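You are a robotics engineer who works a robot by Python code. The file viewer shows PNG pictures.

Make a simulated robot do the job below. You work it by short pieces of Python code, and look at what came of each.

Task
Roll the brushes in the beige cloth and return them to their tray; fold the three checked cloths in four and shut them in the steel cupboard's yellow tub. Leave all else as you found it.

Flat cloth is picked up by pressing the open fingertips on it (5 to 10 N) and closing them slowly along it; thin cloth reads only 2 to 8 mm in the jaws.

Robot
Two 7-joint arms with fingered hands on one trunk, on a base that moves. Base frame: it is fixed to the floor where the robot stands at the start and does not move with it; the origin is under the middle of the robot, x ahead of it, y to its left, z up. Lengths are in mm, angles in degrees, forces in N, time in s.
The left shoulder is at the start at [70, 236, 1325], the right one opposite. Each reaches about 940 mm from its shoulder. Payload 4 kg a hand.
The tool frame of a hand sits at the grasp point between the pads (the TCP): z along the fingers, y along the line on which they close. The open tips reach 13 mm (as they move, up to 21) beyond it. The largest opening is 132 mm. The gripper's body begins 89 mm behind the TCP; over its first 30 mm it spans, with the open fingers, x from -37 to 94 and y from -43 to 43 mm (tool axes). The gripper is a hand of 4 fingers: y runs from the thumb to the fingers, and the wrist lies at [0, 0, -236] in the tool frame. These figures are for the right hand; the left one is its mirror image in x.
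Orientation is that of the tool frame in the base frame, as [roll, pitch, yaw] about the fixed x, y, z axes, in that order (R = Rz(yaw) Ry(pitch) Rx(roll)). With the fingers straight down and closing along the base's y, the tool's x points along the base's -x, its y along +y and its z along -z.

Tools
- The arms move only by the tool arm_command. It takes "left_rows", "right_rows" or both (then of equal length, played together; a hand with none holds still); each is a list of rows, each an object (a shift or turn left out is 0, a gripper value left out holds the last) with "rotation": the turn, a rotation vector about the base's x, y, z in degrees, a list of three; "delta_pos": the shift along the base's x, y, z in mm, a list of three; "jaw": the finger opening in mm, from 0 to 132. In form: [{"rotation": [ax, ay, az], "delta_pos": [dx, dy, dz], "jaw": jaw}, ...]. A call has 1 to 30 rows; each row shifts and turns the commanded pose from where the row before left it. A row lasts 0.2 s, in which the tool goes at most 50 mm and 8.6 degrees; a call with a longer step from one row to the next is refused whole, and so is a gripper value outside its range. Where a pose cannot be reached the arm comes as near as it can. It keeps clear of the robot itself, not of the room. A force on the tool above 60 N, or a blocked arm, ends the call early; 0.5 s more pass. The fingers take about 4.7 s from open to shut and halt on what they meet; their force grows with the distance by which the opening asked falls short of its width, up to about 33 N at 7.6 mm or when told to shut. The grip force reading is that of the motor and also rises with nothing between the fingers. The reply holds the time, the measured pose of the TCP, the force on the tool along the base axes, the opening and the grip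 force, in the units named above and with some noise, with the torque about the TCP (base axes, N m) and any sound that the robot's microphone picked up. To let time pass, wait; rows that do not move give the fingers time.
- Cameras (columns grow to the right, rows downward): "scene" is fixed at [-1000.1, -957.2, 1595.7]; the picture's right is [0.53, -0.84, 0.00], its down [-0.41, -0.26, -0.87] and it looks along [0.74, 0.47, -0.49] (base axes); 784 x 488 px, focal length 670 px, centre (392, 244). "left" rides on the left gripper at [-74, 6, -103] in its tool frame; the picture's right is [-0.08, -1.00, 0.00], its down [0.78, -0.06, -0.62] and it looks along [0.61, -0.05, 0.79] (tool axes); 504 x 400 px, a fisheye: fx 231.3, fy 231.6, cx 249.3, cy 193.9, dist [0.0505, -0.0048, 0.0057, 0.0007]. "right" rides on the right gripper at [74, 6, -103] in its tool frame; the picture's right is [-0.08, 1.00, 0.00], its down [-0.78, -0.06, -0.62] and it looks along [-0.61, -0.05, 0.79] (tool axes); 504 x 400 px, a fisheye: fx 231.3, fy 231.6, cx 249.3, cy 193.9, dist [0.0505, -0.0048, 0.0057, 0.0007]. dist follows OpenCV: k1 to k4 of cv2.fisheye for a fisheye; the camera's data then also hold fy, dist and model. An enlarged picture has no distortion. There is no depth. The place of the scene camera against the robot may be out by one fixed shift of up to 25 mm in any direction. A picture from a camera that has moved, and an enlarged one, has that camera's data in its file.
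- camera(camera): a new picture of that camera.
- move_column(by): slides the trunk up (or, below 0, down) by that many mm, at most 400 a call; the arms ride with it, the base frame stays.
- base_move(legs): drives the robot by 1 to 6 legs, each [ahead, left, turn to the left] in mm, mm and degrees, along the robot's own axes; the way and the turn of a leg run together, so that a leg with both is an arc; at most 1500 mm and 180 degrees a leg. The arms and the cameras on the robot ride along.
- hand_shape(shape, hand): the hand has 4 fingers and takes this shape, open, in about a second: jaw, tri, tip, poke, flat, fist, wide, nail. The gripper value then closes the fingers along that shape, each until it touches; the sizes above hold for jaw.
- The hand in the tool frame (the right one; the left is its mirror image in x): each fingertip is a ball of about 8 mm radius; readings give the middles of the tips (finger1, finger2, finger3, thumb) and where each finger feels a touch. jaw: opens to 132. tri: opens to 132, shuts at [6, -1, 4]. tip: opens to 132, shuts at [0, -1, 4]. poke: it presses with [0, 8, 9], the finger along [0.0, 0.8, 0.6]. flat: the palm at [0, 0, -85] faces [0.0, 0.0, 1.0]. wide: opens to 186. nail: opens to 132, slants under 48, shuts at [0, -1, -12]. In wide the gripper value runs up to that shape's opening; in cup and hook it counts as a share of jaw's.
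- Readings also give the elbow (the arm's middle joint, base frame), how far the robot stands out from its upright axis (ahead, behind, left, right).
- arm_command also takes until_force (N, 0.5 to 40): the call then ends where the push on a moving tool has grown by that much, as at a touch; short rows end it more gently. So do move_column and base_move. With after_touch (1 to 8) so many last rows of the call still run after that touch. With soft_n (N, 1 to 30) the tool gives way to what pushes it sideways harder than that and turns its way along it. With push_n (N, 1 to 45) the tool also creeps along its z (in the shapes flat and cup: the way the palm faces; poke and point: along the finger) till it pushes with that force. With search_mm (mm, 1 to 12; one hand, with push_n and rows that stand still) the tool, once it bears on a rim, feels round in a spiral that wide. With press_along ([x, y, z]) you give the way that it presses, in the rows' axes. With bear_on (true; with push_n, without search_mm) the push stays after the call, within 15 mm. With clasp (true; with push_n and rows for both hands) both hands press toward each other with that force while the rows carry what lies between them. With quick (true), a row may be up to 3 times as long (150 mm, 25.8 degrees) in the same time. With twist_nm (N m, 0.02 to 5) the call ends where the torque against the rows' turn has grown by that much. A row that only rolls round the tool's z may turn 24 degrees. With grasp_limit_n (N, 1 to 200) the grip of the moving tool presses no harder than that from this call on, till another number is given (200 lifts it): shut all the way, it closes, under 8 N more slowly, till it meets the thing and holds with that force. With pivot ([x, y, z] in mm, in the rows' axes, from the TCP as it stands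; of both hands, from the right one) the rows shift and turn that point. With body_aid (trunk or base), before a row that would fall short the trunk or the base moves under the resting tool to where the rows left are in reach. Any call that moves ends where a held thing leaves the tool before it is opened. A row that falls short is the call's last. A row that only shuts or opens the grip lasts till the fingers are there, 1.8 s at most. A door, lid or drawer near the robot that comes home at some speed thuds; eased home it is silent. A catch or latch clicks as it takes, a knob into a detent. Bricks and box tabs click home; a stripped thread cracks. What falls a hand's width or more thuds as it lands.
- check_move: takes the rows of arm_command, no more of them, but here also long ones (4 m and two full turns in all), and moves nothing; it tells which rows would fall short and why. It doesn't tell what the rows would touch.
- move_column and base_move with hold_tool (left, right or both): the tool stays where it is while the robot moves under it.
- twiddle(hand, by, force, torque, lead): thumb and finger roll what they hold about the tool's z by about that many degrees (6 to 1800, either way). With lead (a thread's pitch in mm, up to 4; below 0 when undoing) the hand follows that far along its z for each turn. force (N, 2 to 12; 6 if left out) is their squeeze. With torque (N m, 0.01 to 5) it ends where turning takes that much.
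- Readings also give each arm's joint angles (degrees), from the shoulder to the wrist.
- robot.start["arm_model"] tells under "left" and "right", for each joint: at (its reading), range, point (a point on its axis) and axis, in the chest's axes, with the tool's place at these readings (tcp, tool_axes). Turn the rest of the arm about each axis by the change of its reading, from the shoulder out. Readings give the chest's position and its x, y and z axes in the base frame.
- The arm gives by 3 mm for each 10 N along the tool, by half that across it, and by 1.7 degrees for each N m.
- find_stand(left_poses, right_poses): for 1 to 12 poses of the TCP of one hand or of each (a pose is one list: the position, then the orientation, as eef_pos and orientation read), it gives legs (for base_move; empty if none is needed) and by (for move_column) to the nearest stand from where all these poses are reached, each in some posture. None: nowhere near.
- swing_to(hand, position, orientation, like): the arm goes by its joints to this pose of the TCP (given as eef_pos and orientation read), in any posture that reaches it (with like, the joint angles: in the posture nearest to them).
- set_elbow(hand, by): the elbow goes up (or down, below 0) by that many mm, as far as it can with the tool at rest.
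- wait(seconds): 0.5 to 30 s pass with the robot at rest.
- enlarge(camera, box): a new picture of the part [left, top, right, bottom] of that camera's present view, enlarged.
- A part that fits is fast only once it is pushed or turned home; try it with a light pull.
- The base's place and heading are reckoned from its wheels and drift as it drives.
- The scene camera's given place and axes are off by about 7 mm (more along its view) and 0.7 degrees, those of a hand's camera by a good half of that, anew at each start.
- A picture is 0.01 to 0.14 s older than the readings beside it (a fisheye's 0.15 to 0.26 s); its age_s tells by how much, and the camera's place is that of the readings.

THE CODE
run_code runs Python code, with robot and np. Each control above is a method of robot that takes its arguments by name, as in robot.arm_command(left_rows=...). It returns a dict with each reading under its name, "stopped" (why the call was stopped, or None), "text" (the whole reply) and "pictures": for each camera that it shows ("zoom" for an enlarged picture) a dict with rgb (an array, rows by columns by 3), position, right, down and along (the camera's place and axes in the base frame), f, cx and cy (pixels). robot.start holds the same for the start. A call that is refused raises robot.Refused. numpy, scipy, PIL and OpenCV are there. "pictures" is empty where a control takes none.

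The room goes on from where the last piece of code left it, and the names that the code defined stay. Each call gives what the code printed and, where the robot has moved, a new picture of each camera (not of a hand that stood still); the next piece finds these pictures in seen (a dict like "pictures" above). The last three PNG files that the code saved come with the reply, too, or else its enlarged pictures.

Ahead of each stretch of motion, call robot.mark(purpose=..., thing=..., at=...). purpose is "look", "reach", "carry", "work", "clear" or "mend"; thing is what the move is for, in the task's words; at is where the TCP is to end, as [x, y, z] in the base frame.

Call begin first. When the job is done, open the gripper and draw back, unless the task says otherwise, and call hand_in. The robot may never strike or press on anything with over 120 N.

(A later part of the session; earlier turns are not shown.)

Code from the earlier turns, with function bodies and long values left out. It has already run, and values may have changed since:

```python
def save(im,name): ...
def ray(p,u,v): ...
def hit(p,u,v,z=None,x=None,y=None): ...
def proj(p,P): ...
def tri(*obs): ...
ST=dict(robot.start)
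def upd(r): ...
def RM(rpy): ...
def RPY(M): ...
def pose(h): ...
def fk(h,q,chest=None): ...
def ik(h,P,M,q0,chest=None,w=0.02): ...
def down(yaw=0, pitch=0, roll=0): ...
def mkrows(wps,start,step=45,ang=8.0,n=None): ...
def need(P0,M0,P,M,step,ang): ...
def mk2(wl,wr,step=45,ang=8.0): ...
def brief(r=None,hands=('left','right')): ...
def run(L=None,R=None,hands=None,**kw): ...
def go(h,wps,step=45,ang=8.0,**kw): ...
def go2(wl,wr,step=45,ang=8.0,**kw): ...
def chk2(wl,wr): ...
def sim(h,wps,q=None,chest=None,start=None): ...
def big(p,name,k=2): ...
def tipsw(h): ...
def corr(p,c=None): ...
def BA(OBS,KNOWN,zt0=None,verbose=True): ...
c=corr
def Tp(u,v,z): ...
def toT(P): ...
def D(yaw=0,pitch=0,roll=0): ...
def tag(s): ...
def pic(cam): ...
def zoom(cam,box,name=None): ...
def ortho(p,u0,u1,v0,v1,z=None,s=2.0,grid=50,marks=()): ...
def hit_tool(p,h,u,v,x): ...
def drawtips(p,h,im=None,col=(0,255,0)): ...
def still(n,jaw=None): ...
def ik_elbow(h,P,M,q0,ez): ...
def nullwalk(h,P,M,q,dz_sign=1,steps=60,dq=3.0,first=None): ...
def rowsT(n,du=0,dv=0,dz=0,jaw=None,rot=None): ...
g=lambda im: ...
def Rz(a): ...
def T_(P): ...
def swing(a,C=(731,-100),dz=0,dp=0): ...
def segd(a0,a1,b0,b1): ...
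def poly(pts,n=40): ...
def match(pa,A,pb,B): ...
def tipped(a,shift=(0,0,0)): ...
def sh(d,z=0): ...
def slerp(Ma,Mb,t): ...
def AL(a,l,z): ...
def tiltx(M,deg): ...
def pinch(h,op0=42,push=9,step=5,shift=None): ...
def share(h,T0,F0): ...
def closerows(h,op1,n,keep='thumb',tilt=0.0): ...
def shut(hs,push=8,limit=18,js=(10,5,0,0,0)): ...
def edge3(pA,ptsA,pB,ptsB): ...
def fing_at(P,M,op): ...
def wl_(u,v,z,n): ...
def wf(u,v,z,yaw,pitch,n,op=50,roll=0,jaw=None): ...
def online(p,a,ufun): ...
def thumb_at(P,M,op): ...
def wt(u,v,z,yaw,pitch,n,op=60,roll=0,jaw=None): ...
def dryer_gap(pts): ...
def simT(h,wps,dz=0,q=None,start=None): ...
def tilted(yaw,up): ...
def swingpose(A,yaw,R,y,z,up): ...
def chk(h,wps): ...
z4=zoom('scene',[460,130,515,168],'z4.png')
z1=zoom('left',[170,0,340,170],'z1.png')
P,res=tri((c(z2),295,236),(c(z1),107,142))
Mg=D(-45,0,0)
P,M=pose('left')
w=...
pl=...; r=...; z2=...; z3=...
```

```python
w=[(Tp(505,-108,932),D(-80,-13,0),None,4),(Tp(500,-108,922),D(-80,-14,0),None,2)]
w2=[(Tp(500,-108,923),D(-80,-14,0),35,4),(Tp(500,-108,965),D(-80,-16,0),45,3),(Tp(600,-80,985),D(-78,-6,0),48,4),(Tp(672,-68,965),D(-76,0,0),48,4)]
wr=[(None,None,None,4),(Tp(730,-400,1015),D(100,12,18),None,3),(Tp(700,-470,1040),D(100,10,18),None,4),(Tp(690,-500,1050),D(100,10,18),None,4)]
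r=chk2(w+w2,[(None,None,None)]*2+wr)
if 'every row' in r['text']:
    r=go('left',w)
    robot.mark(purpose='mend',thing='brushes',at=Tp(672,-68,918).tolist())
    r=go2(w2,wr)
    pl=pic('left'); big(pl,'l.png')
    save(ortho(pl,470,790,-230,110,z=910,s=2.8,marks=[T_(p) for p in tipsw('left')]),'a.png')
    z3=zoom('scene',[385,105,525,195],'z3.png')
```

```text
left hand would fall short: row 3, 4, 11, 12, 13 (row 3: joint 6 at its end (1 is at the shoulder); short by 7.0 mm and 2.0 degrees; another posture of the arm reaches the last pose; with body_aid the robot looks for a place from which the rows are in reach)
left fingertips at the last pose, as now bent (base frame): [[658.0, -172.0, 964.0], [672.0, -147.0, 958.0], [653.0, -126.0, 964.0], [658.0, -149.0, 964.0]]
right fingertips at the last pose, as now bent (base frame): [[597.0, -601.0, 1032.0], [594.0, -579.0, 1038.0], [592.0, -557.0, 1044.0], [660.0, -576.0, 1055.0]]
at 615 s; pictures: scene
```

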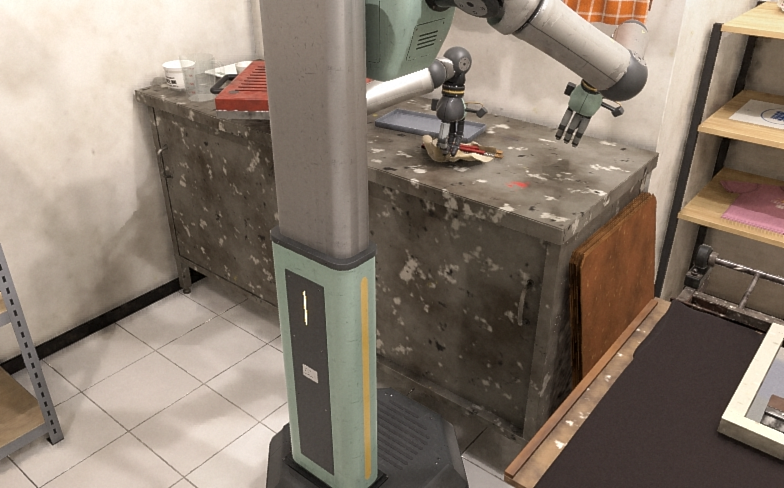

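```python
w=[(Tp(508,-108,934),D(-78,0,0),None,4),(Tp(500,-108,922),D(-78,2,0),None,2)]
w2=[(Tp(500,-108,923),D(-78,2,0),35,4),(Tp(505,-108,965),D(-78,8,0),45,3),(Tp(600,-80,985),D(-78,5,0),48,4),(Tp(672,-68,965),D(-76,0,0),48,4)]
r=chk2(w+w2,[(None,None,None)]*2+wr)
if 'every row' in r['text']:
    r=go('left',w)
    robot.mark(purpose='mend',thing='brushes',at=Tp(672,-68,918).tolist())
    r=go2(w2,wr)
    pl=pic('left'); big(pl,'l.png')
    save(ortho(pl,470,790,-230,110,z=910,s=2.8,marks=[T_(p) for p in tipsw('left')]),'a.png')
    z3=zoom('scene',[385,105,525,195],'z3.png')
```

```text
every row is in reach
left fingertips at the last pose, as now bent (base frame): [[659.0, -172.0, 964.0], [673.0, -147.0, 958.0], [653.0, -126.0, 964.0], [658.0, -148.0, 964.0]]
right fingertips at the last pose, as now bent (base frame): [[597.0, -601.0, 1032.0], [594.0, -579.0, 1038.0], [592.0, -557.0, 1044.0], [660.0, -576.0, 1055.0]]
l p [483.6, -167.0, 921.8] o [178.2, 0.3, 95.2] F [1.0, -0.1, -0.1] op 0.0 g 17.8 q [-5, 2, -25, 110, -6, -103, 43]
  > left joints allow a turn about the tool's z of: [100.0, -170.0]
  > stops so far: 1, the hardest at 64 N
l p [659.6, -149.3, 965.6] o [-179.9, 0.2, 96.8] F [0.3, -0.2, -0.5] op 48.0 g 0.0 q [20, -6, -11, 85, -5, -106, 31]
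r p [624.5, -579.0, 1050.0] o [-166.3, 15.8, -83.3] F [0.2, -0.2, 0.5] op 50.5 g 0.0 q [58, 56, -61, 86, -74, -4, -80]
  > left joints allow a turn about the tool's z of: [70.0, -200.0]
  > right joints allow a turn about the tool's z of: [250.0, -100.0]
  > stops so far: 1, the hardest at 64 N
at 620 s; pictures: scene, right, left, l.png, a.png, z3.png
```

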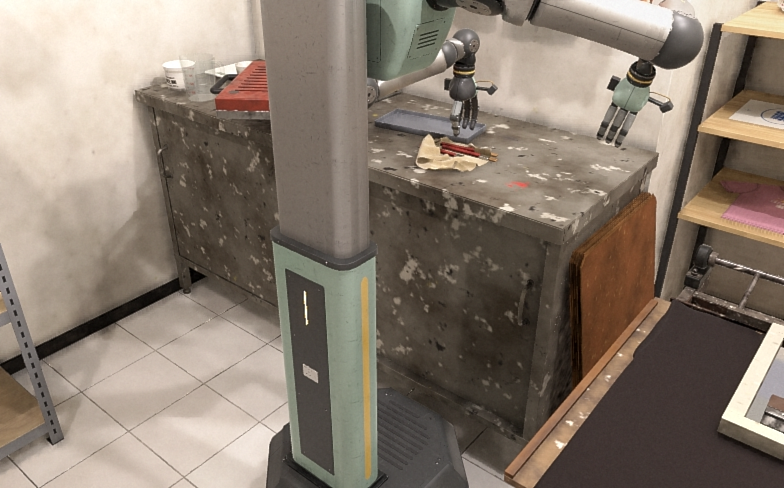

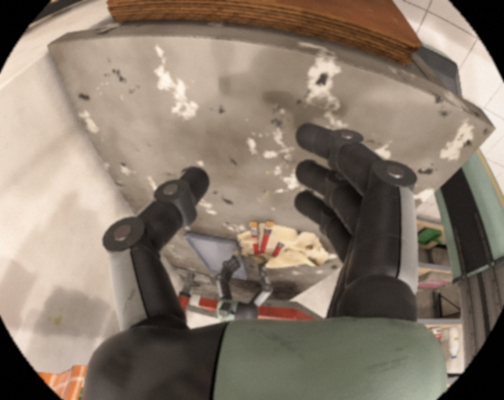

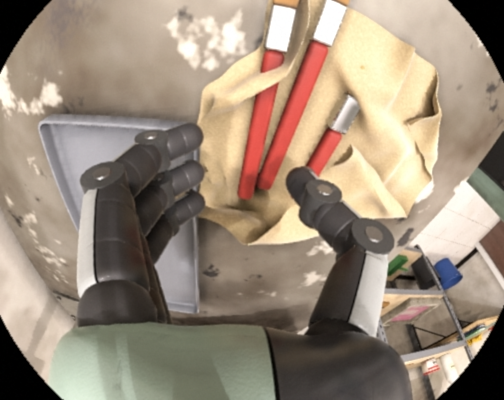

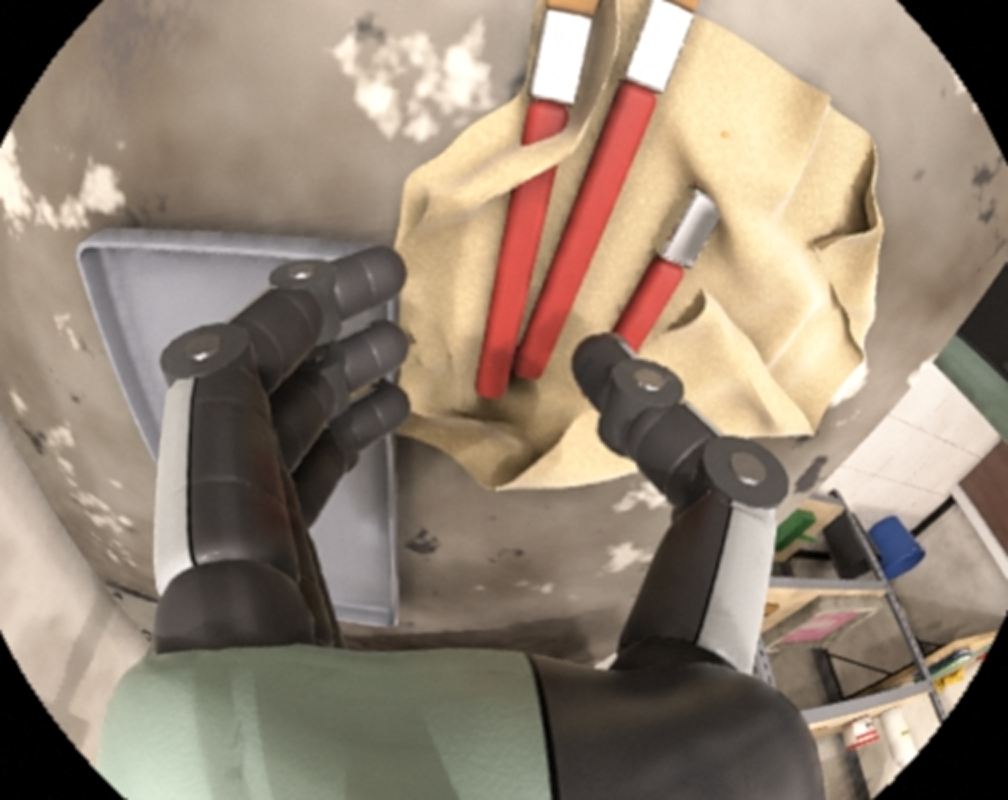

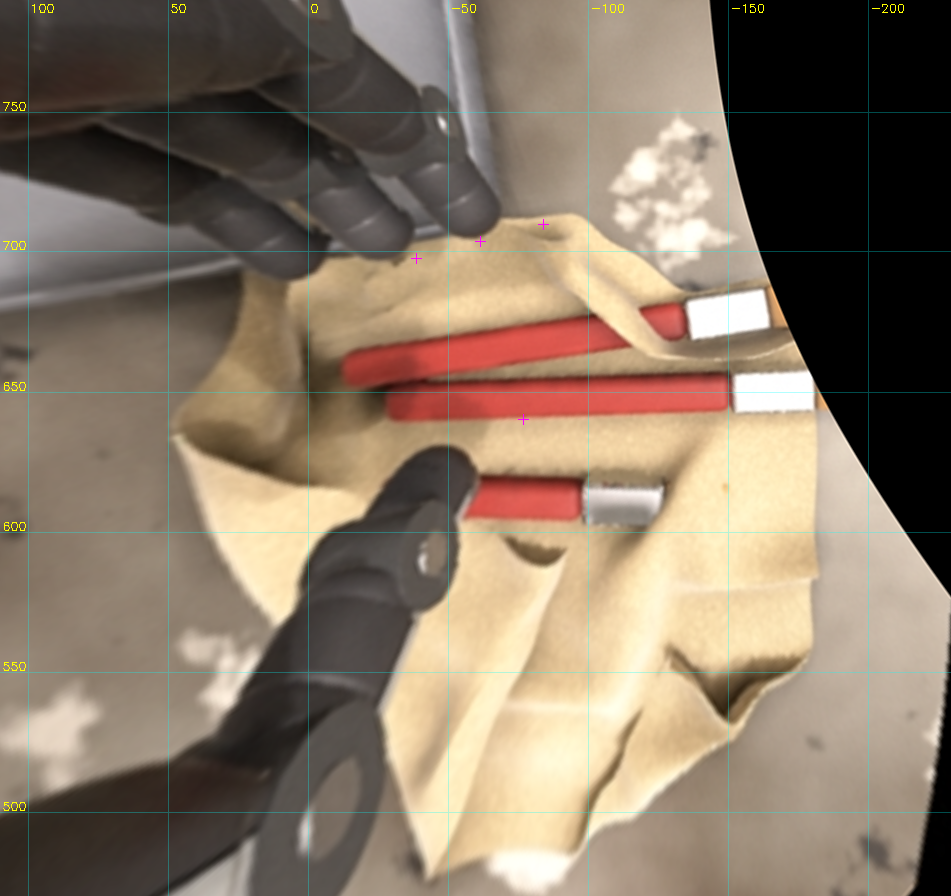

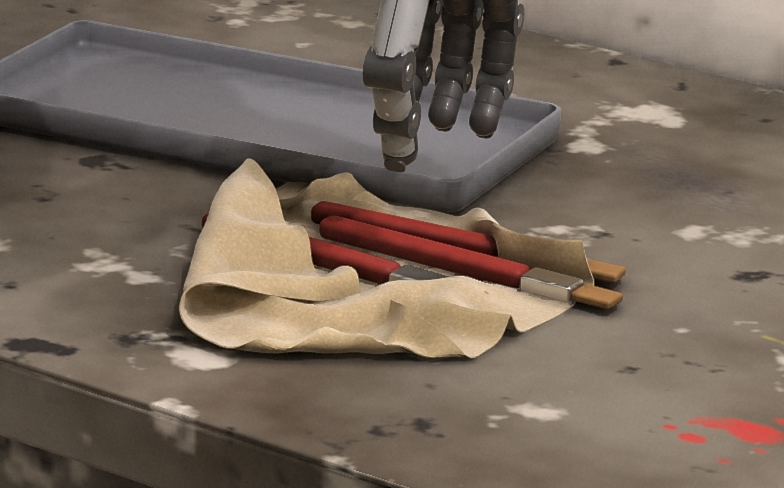

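```python
Mg=D(-86,0,0)
w=[(Tp(658,-54,940),Mg,37,4),(Tp(658,-54,921),Mg,37,4)]
r=go('left',w,until_force=4)
print(T_(pose('left')[0]),[T_(p) for p in tipsw('left')])
r=run(L=still(1,33)+still(3,0),grasp_limit_n=9)
print(ST.get('left_touch'))
P,M=pose('left')
r=go('left',[(P+Tp(4,0,14),M,None,3),(P+Tp(22,-14,34),M,None,3)])
pl=pic('left'); big(pl,'l.png')
z3=zoom('scene',[395,105,535,195],'z3.png')
```

```text
l p [647.4, -131.9, 920.5] o [-179.9, 0.2, 87.2] F [0.0, -0.2, 0.5] op 37.8 g 0.1 q [16, -5, -8, 83, -10, -100, 23]
  > left joints allow a turn about the tool's z of: [250.0, -220.0]
  > stops so far: 1, the hardest at 64 N
[658.6 -53.2 920.5] [array([687.1, -74. , 915.8]), array([684.5, -51.6, 916. ]), array([682.1, -28.3, 915.5]), array([630.5, -55.1, 916.9])]
l p [647.6, -132.2, 923.8] o [179.9, 0.3, 87.3] F [0.1, 0.0, 6.1] op 17.8 g 8.8 q [17, -5, -8, 84, -10, -100, 23]
  > left joints allow a turn about the tool's z of: [250.0, -220.0]
  > stops so far: 1, the hardest at 64 N
[[-24.0, 8.9, 7.6], [-3.5, 9.4, 11.1], [20.1, 6.2, 10.1], [4.1, -19.6, 12.4]]
l p [666.8, -149.1, 954.4] o [-179.9, 0.2, 87.2] F [0.2, -0.4, 0.2] op 0.0 g 2.3 q [21, -6, -9, 82, -9, -104, 23]
  > left joints allow a turn about the tool's z of: [120.0, -210.0]
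  > stops so far: 1, the hardest at 64 N
at 631 s; pictures: scene, left, l.png, z3.png
```

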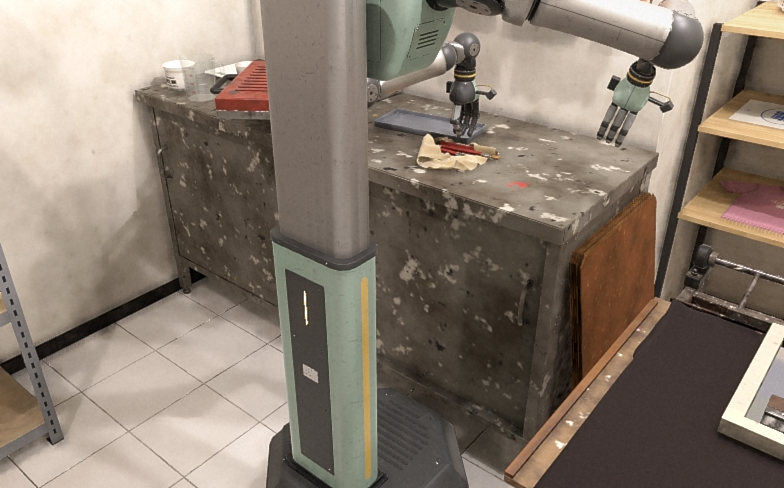

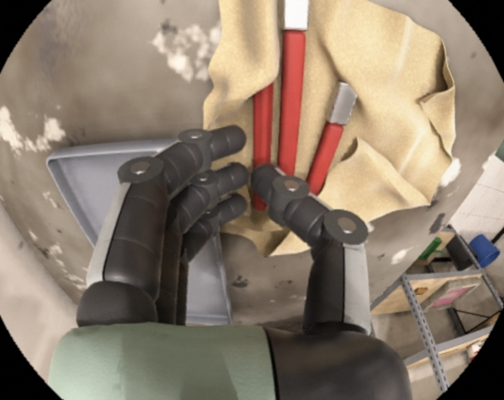

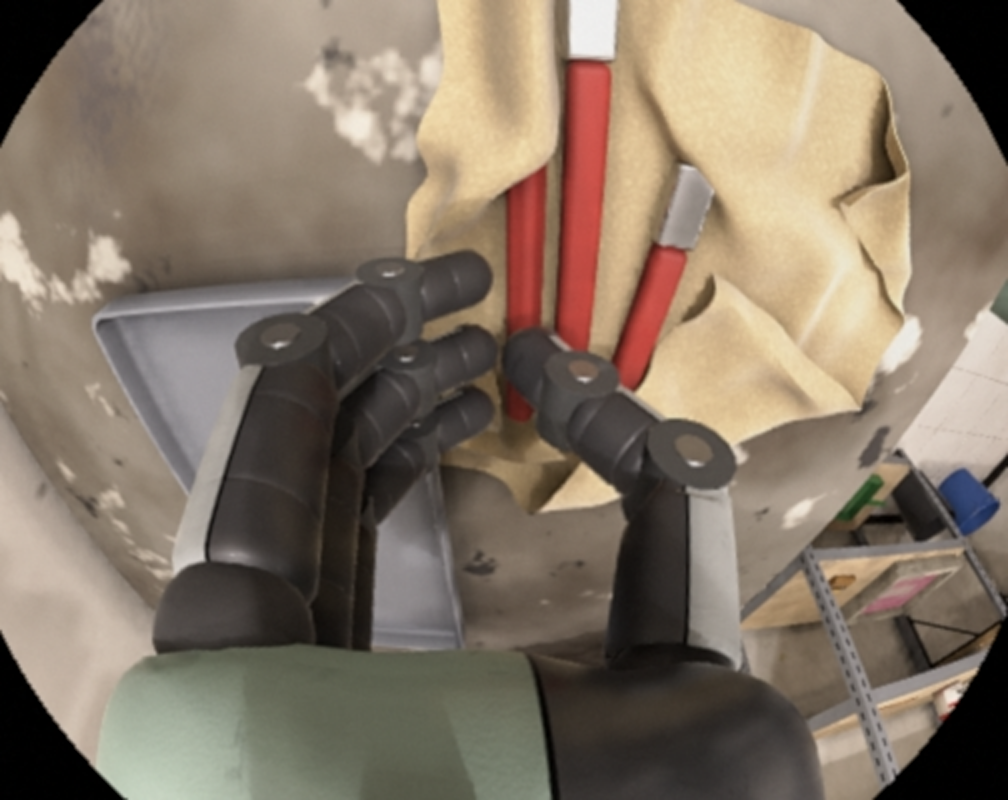

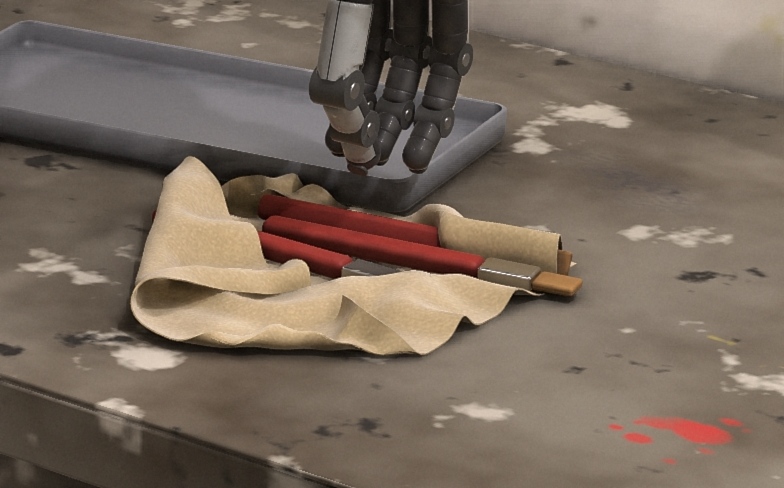

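```python
save(ortho(pl,540,740,-220,60,z=912,s=3.5,marks=[T_(p) for p in tipsw('left')]),'a.png')
z4=zoom('scene',[460,135,510,168],'z4.png')
z2=zoom('right',[220,205,300,275],'z2.png')
```

```text
at 631 s; pictures: a.png, z4.png, z2.png
```

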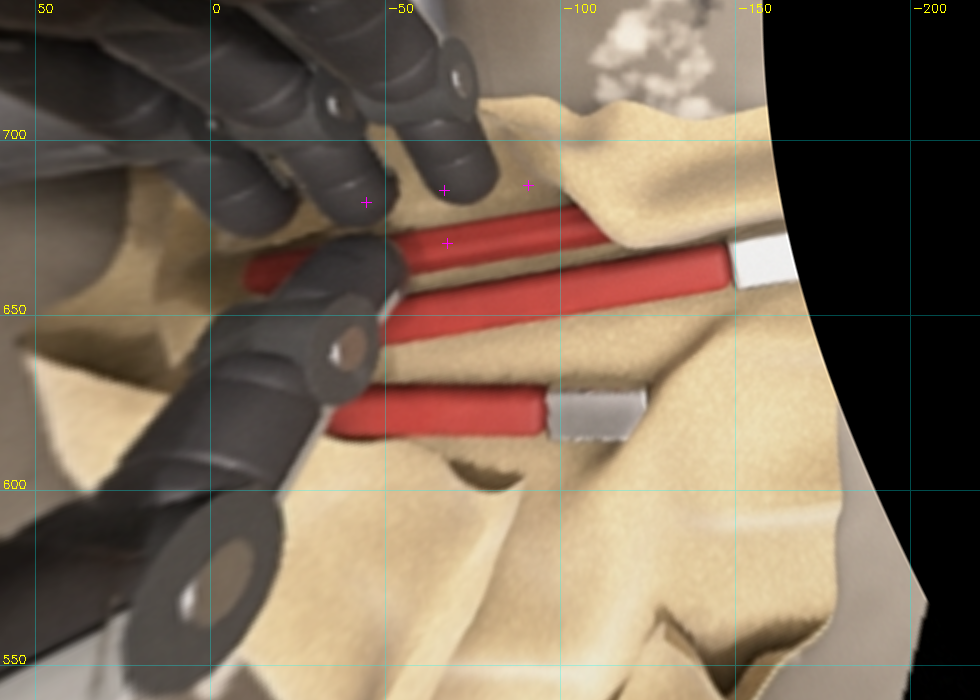

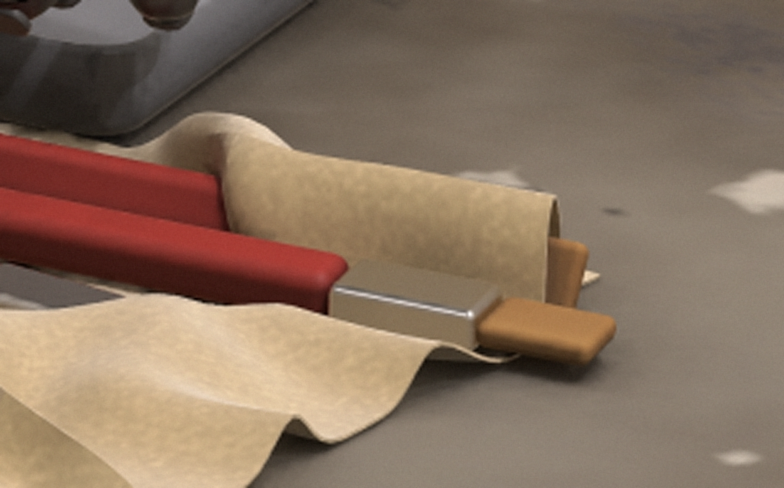

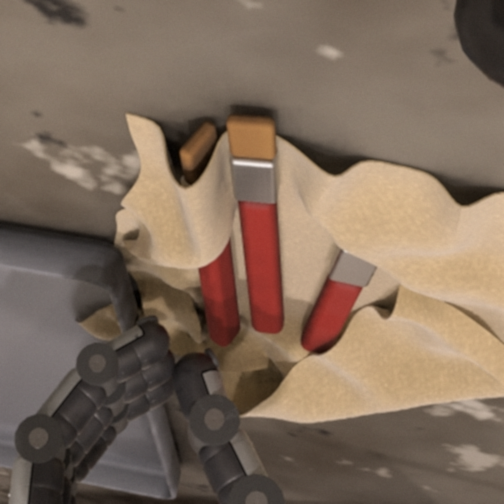

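```python
Mg=D(-86,0,0)
w=[(Tp(655,-66,955),Mg,50,9),(Tp(649,-66,938),Mg,64,3),(Tp(649,-66,917),Mg,64,5)]
r=go('left',w,until_force=4)
print(T_(pose('left')[0]),[T_(p) for p in tipsw('left')])
pl=pic('left'); big(pl,'l0.png')
rows=closerows('left',40,7,keep='thumb')
r=run(L=rows+still(3,0),grasp_limit_n=7)
print(T_(pose('left')[0]),ST.get('left_touch'))
pl=pic('left'); big(pl,'l.png')
z3=zoom('scene',[395,105,535,195],'z3.png')
```

```text
l p [636.8, -143.3, 917.4] o [179.8, -0.2, 87.2] F [-0.3, 0.1, 0.3] op 63.5 g 0.1 q [15, -4, -11, 84, -9, -100, 24]
  > left joints allow a turn about the tool's z of: [250.0, -210.0]
  > stops so far: 1, the hardest at 64 N
[649.4 -65.8 917.4] [array([690.4, -86.1, 912.1]), array([689.1, -63.4, 912. ]), array([686.3, -40.2, 913.5]), array([607.4, -68.5, 914.2])]
STOPPED: stopped in row 10 (left hand): the held thing left the tool; the commanded pose is now the measured one
l p [624.6, -143.0, 917.6] o [179.8, -0.2, 87.2] F [-0.1, 0.3, 0.6] op 37.0 g 6.9 q [13, -4, -12, 87, -8, -100, 25]
  > left joints allow a turn about the tool's z of: [100.0, -210.0]
  > stops so far: 1, the hardest at 64 N
  > stopped in row 10 (left hand): the held thing left the tool; the commanded pose is now the measured one
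[637.3 -66.9 917.6] [[-22.5, 19.7, 5.0], [1.0, 20.0, 5.4], [23.2, 20.5, 4.9], [-0.3, -19.8, 4.3]]
at 638 s; pictures: scene, left, l0.png, l.png, z3.png
```

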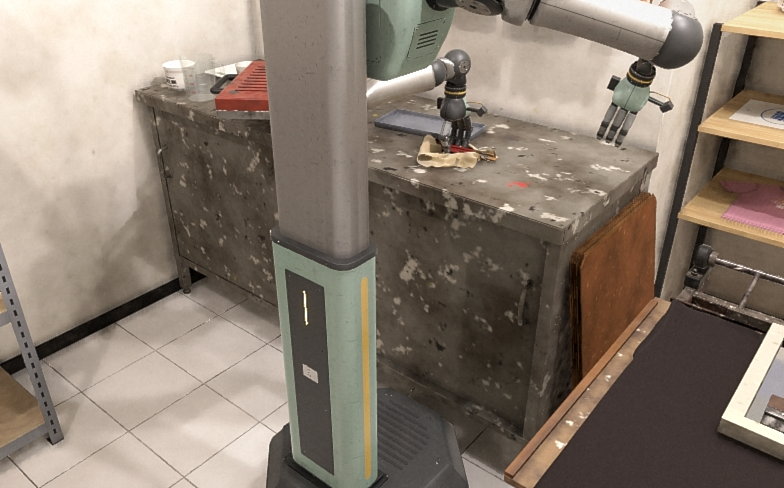

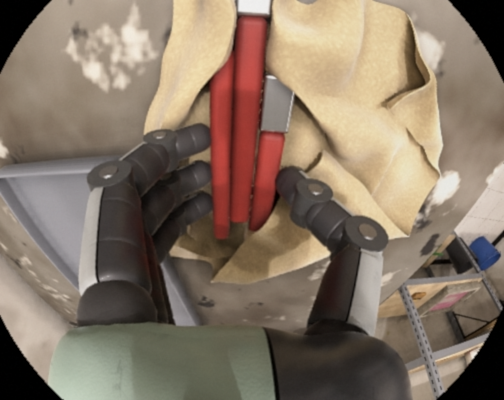

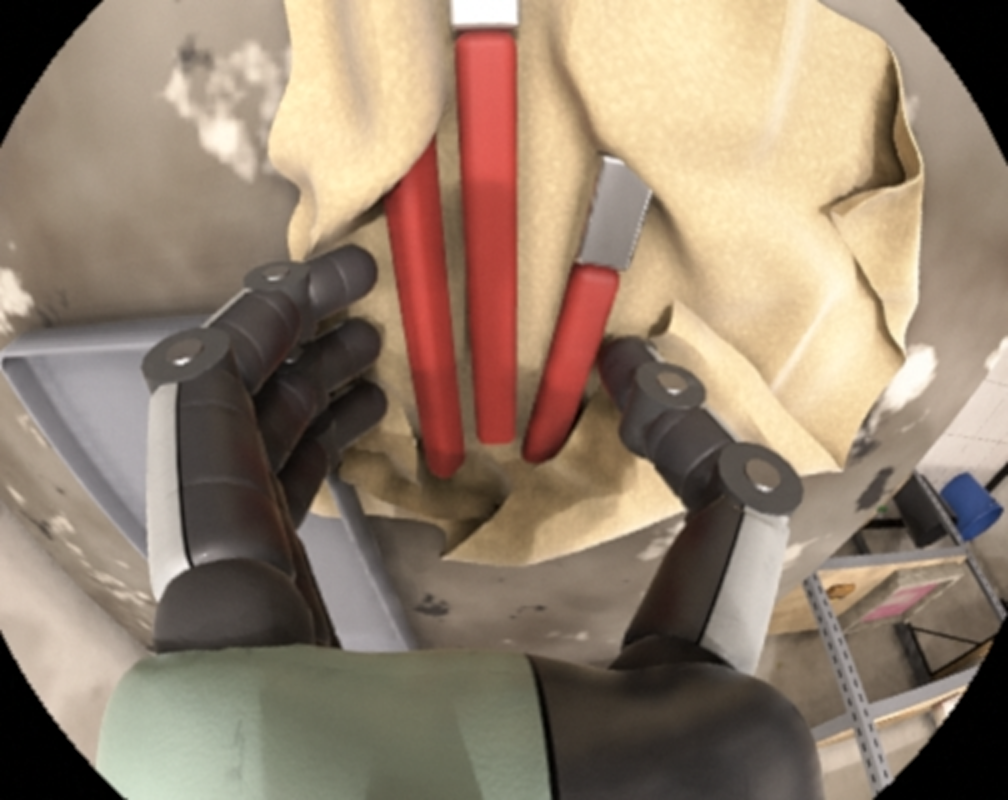

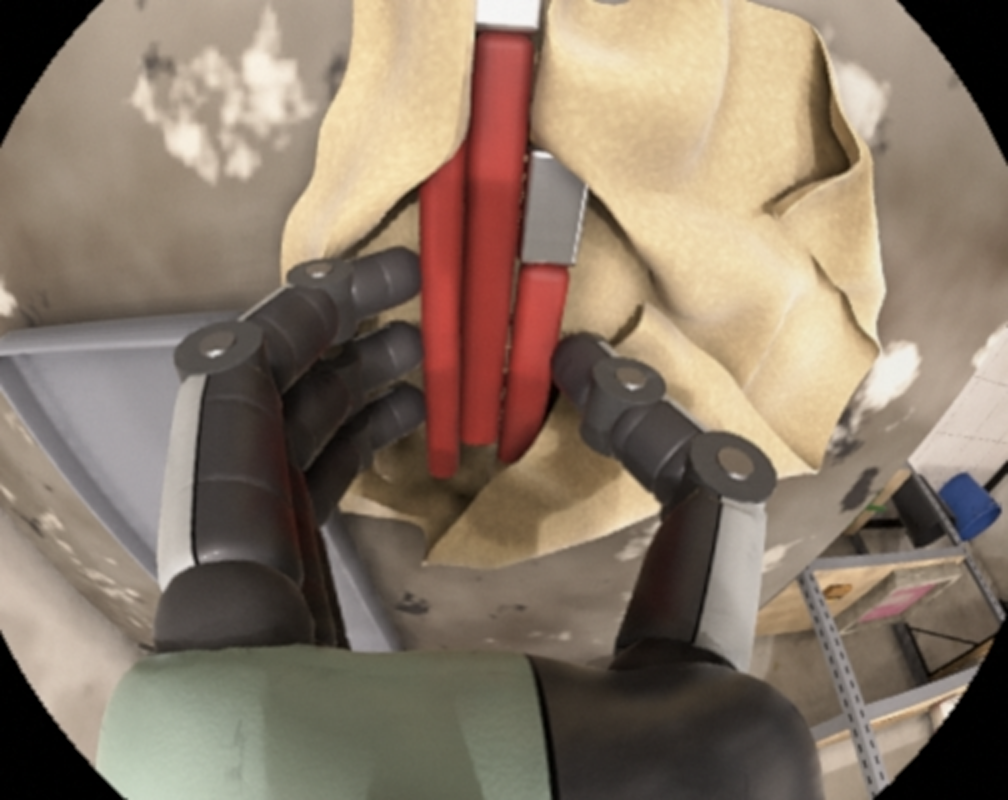

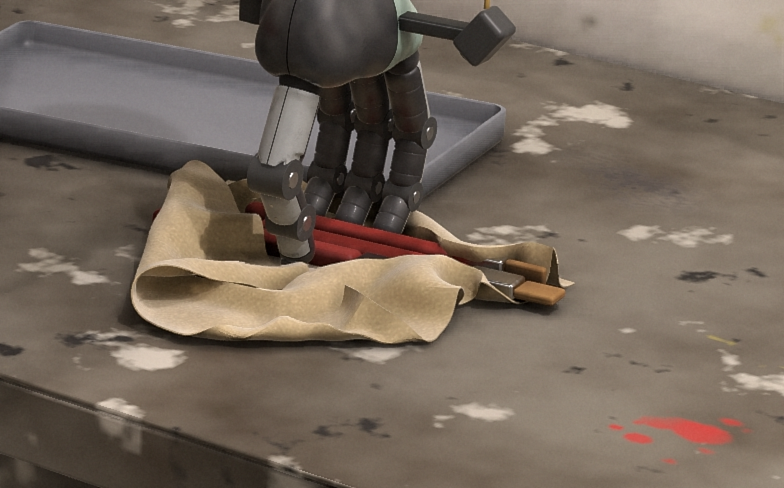

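```python
r=run(L=still(2,0),grasp_limit_n=9)
P,M=pose('left')
r=go('left',[(P+Tp(0,-6,8),M,None,2),(P+Tp(6,-70,16),M,None,7)],until_force=3.5)
print(T_(pose('left')[0]),ST.get('left_touch'))
pl=pic('left'); big(pl,'l.png')
z3=zoom('scene',[400,105,550,200],'z3.png')
z2=zoom('right',[205,180,325,290],'z2.png')
```

```text
l p [624.7, -143.1, 917.8] o [179.8, -0.2, 87.2] F [0.0, 0.5, 1.2] op 36.5 g 8.9 q [13, -4, -12, 87, -8, -100, 25]
  > left joints allow a turn about the tool's z of: [100.0, -210.0]
  > stops so far: 1, the hardest at 64 N
STOPPED: stopped in row 3 (left hand): the held thing left the tool; the commanded pose is now the measured one
l p [624.6, -152.7, 929.4] o [179.7, -0.2, 87.3] F [0.4, -0.5, 2.4] op 29.0 g 4.7 q [14, -5, -13, 88, -8, -102, 26]
  > left joints allow a turn about the tool's z of: [70.0, -210.0]
  > stops so far: 1, the hardest at 64 N
  > stopped in row 3 (left hand): the held thing left the tool; the commanded pose is now the measured one
[638.4 -76.6 929.4] [[-23.1, 17.0, 9.5], [0.7, 16.0, 9.5], [22.8, 16.5, 9.8], [0.2, -16.6, 9.1]]
at 645 s; pictures: scene, left, l.png, z3.png, z2.png
```

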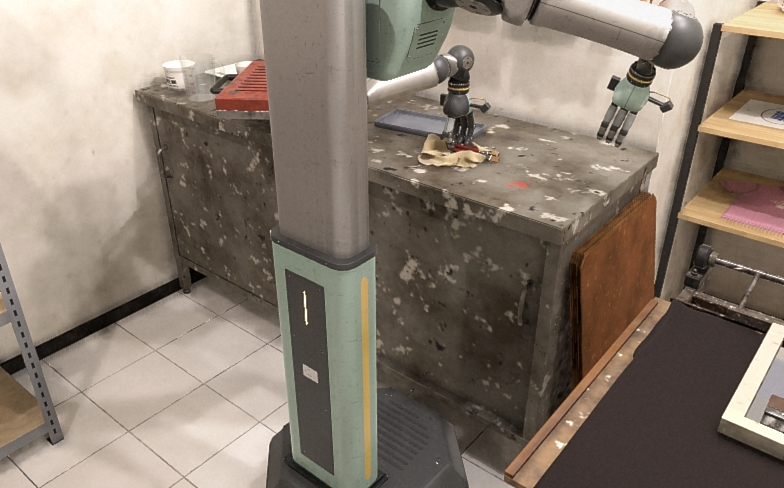

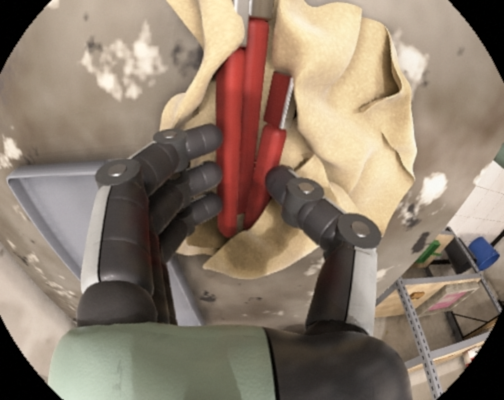

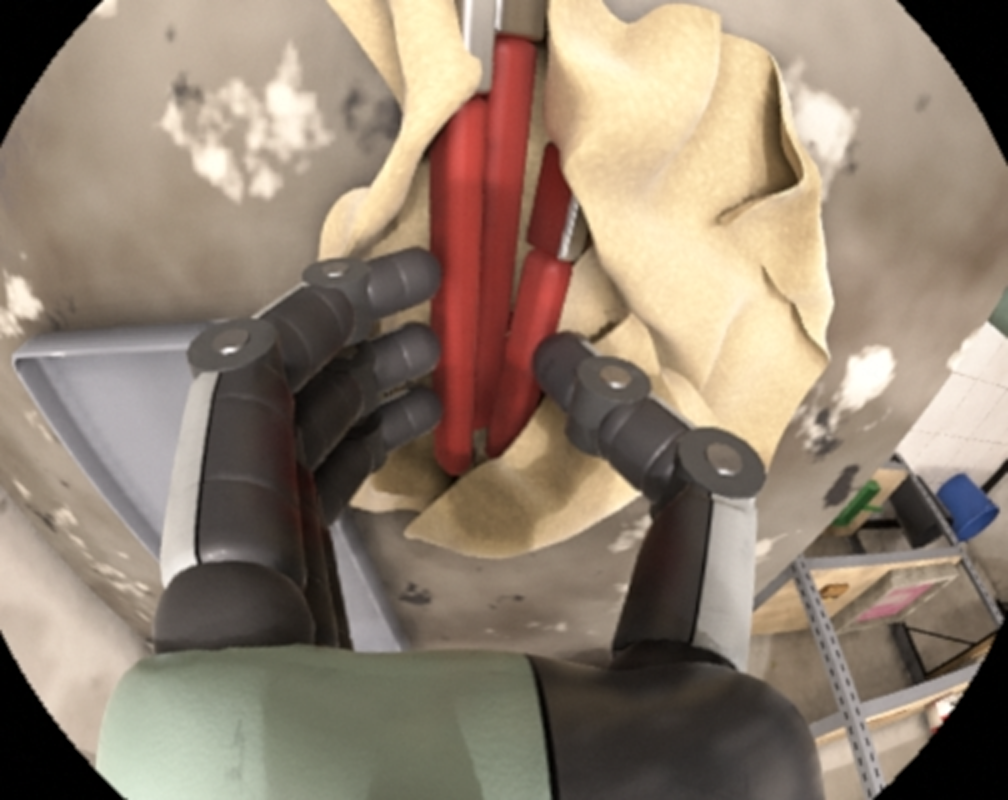

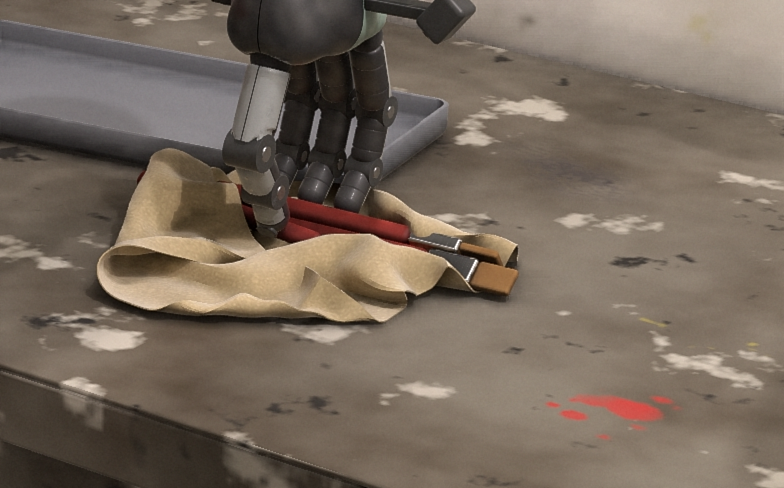

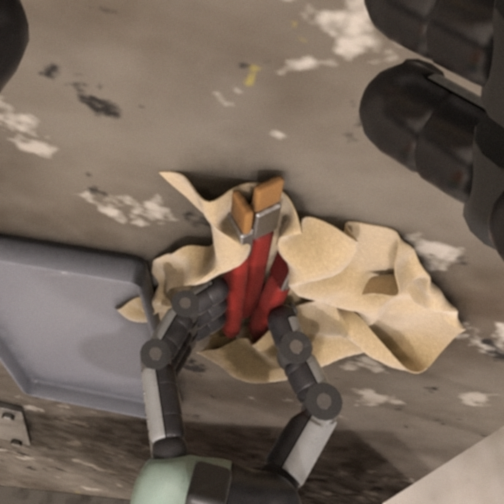

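```python
P,M=pose('left')
r=go('left',[(P+Tp(0,0,-3),M,42,3),(P+Tp(0,0,-3),M,50,2),(Tp(642,-95,962),M,44,3)])
pl=pic('left'); big(pl,'l.png')
save(ortho(pl,520,740,-240,40,z=912,s=3.5,marks=[T_(p) for p in tipsw('left')]),'a.png')
z2=zoom('right',[220,195,310,275],'z2.png')
```

```text
STOPPED: stopped in row 7 (left hand): the held thing left the tool; the commanded pose is now the measured one
l p [625.4, -164.1, 946.2] o [179.8, -0.3, 87.2] F [0.2, 0.0, -0.4] op 42.5 g 0.0 q [15, -6, -14, 89, -8, -104, 26]
  > left joints allow a turn about the tool's z of: [40.0, -200.0]
  > stops so far: 1, the hardest at 64 N
  > stopped in row 7 (left hand): the held thing left the tool; the commanded pose is now the measured one
at 650 s; pictures: scene, left, l.png, a.png, z2.png
```

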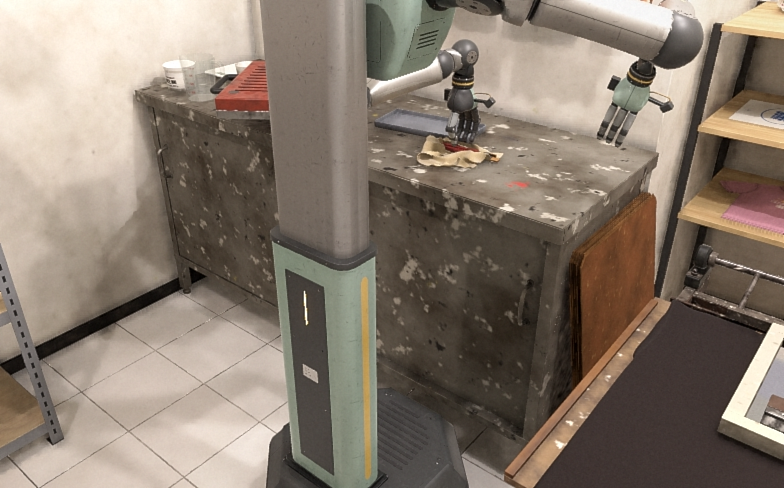

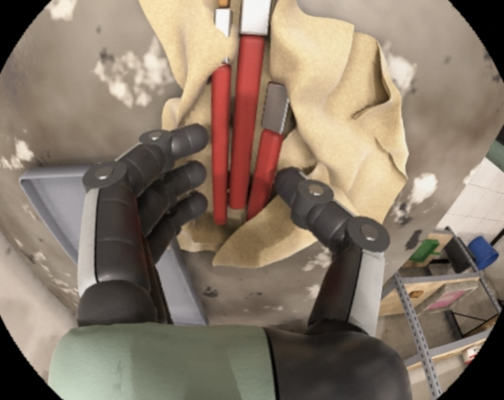

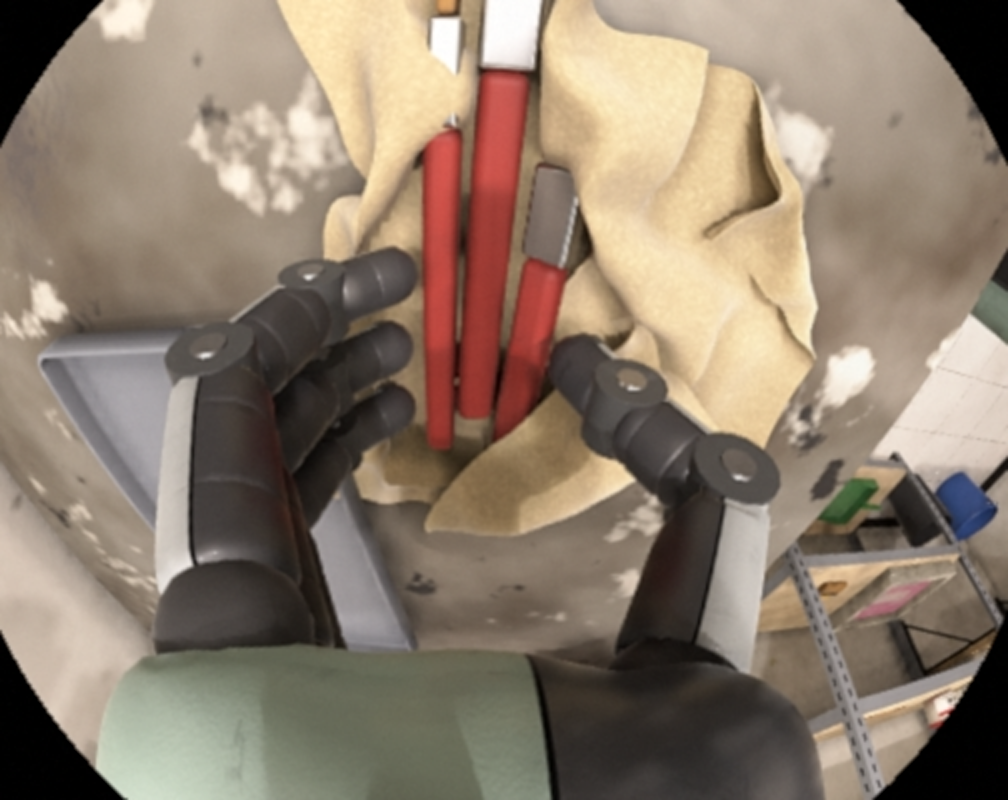

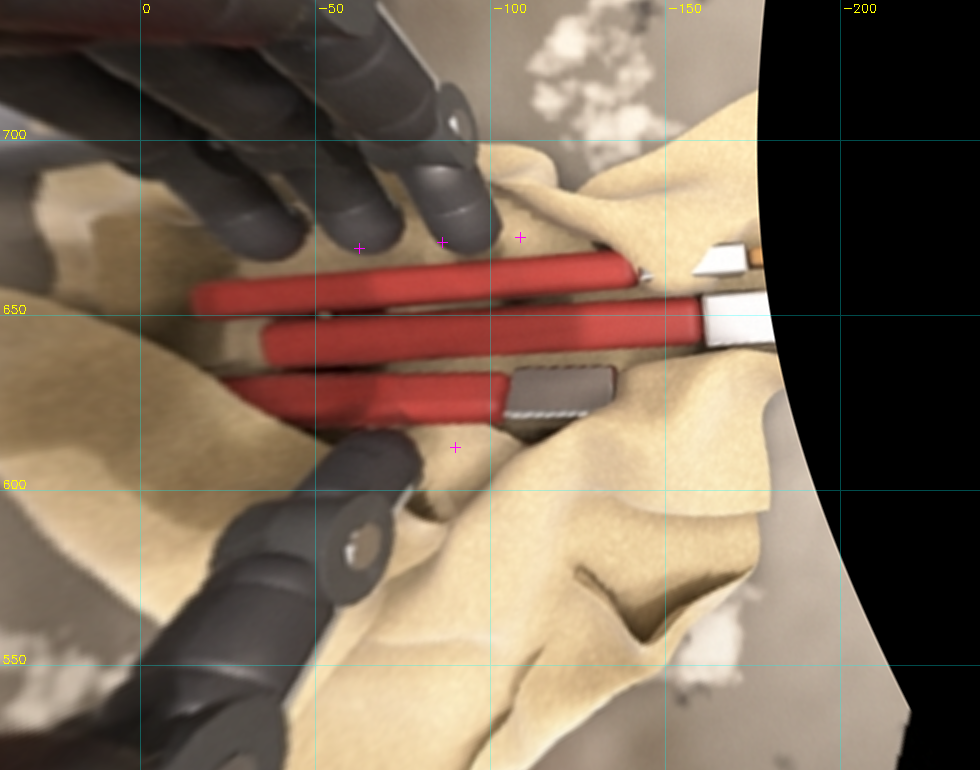

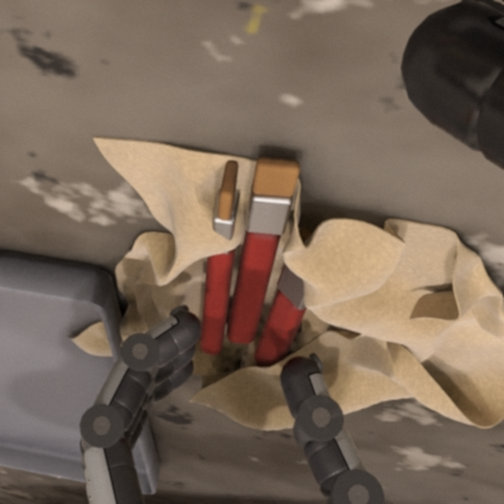

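```python
Mg=D(-88,0,0)
r=go('left',[(Tp(641,-84,932),Mg,54,4),(Tp(641,-84,917),Mg,54,4)],until_force=4)
r=run(L=still(1,49)+still(1,44)+still(1,40)+still(3,0),grasp_limit_n=4)
print(T_(pose('left')[0]),ST.get('left_touch'))
P,M=pose('left')
r=go('left',[(P+Tp(2,-75,1),M,None,8)])
print(T_(pose('left')[0]),ST.get('left_touch'))
pl=pic('left'); big(pl,'l.png')
z3=zoom('scene',[400,105,550,200],'z3.png')
z2=zoom('right',[205,180,325,290],'z2.png')
```

```text
l p [626.3, -160.4, 917.2] o [179.8, -0.2, 85.1] F [0.1, -0.2, 0.4] op 53.2 g 0.0 q [15, -5, -13, 85, -8, -100, 25]
  > left joints allow a turn about the tool's z of: [90.0, -210.0]
  > stops so far: 1, the hardest at 64 N
l p [626.2, -160.3, 917.5] o [179.8, -0.2, 85.1] F [0.3, -0.2, 0.7] op 40.5 g 3.6 q [15, -5, -13, 85, -8, -100, 25]
  > left joints allow a turn about the tool's z of: [90.0, -210.0]
  > stops so far: 1, the hardest at 64 N
[640.9 -83.9 917.5] [[-23.0, 22.2, 5.2], [-0.2, 22.2, 5.7], [23.3, 21.9, 4.9], [0.5, -20.6, 5.4]]
l p [619.1, -235.1, 917.5] o [179.8, -0.3, 85.1] F [0.0, 0.0, 0.3] op 37.8 g 3.9 q [18, -8, -22, 78, -6, -98, 31]
  > left joints allow a turn about the tool's z of: [10.0, -150.0]
  > stops so far: 1, the hardest at 64 N
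[ 642.9 -159.   917.5] [[-22.7, 19.6, 3.4], [0.0, 20.6, 3.5], [23.3, 19.9, 4.3], [-0.3, -19.9, 4.8]]
at 657 s; pictures: scene, left, l.png, z3.png, z2.png
```

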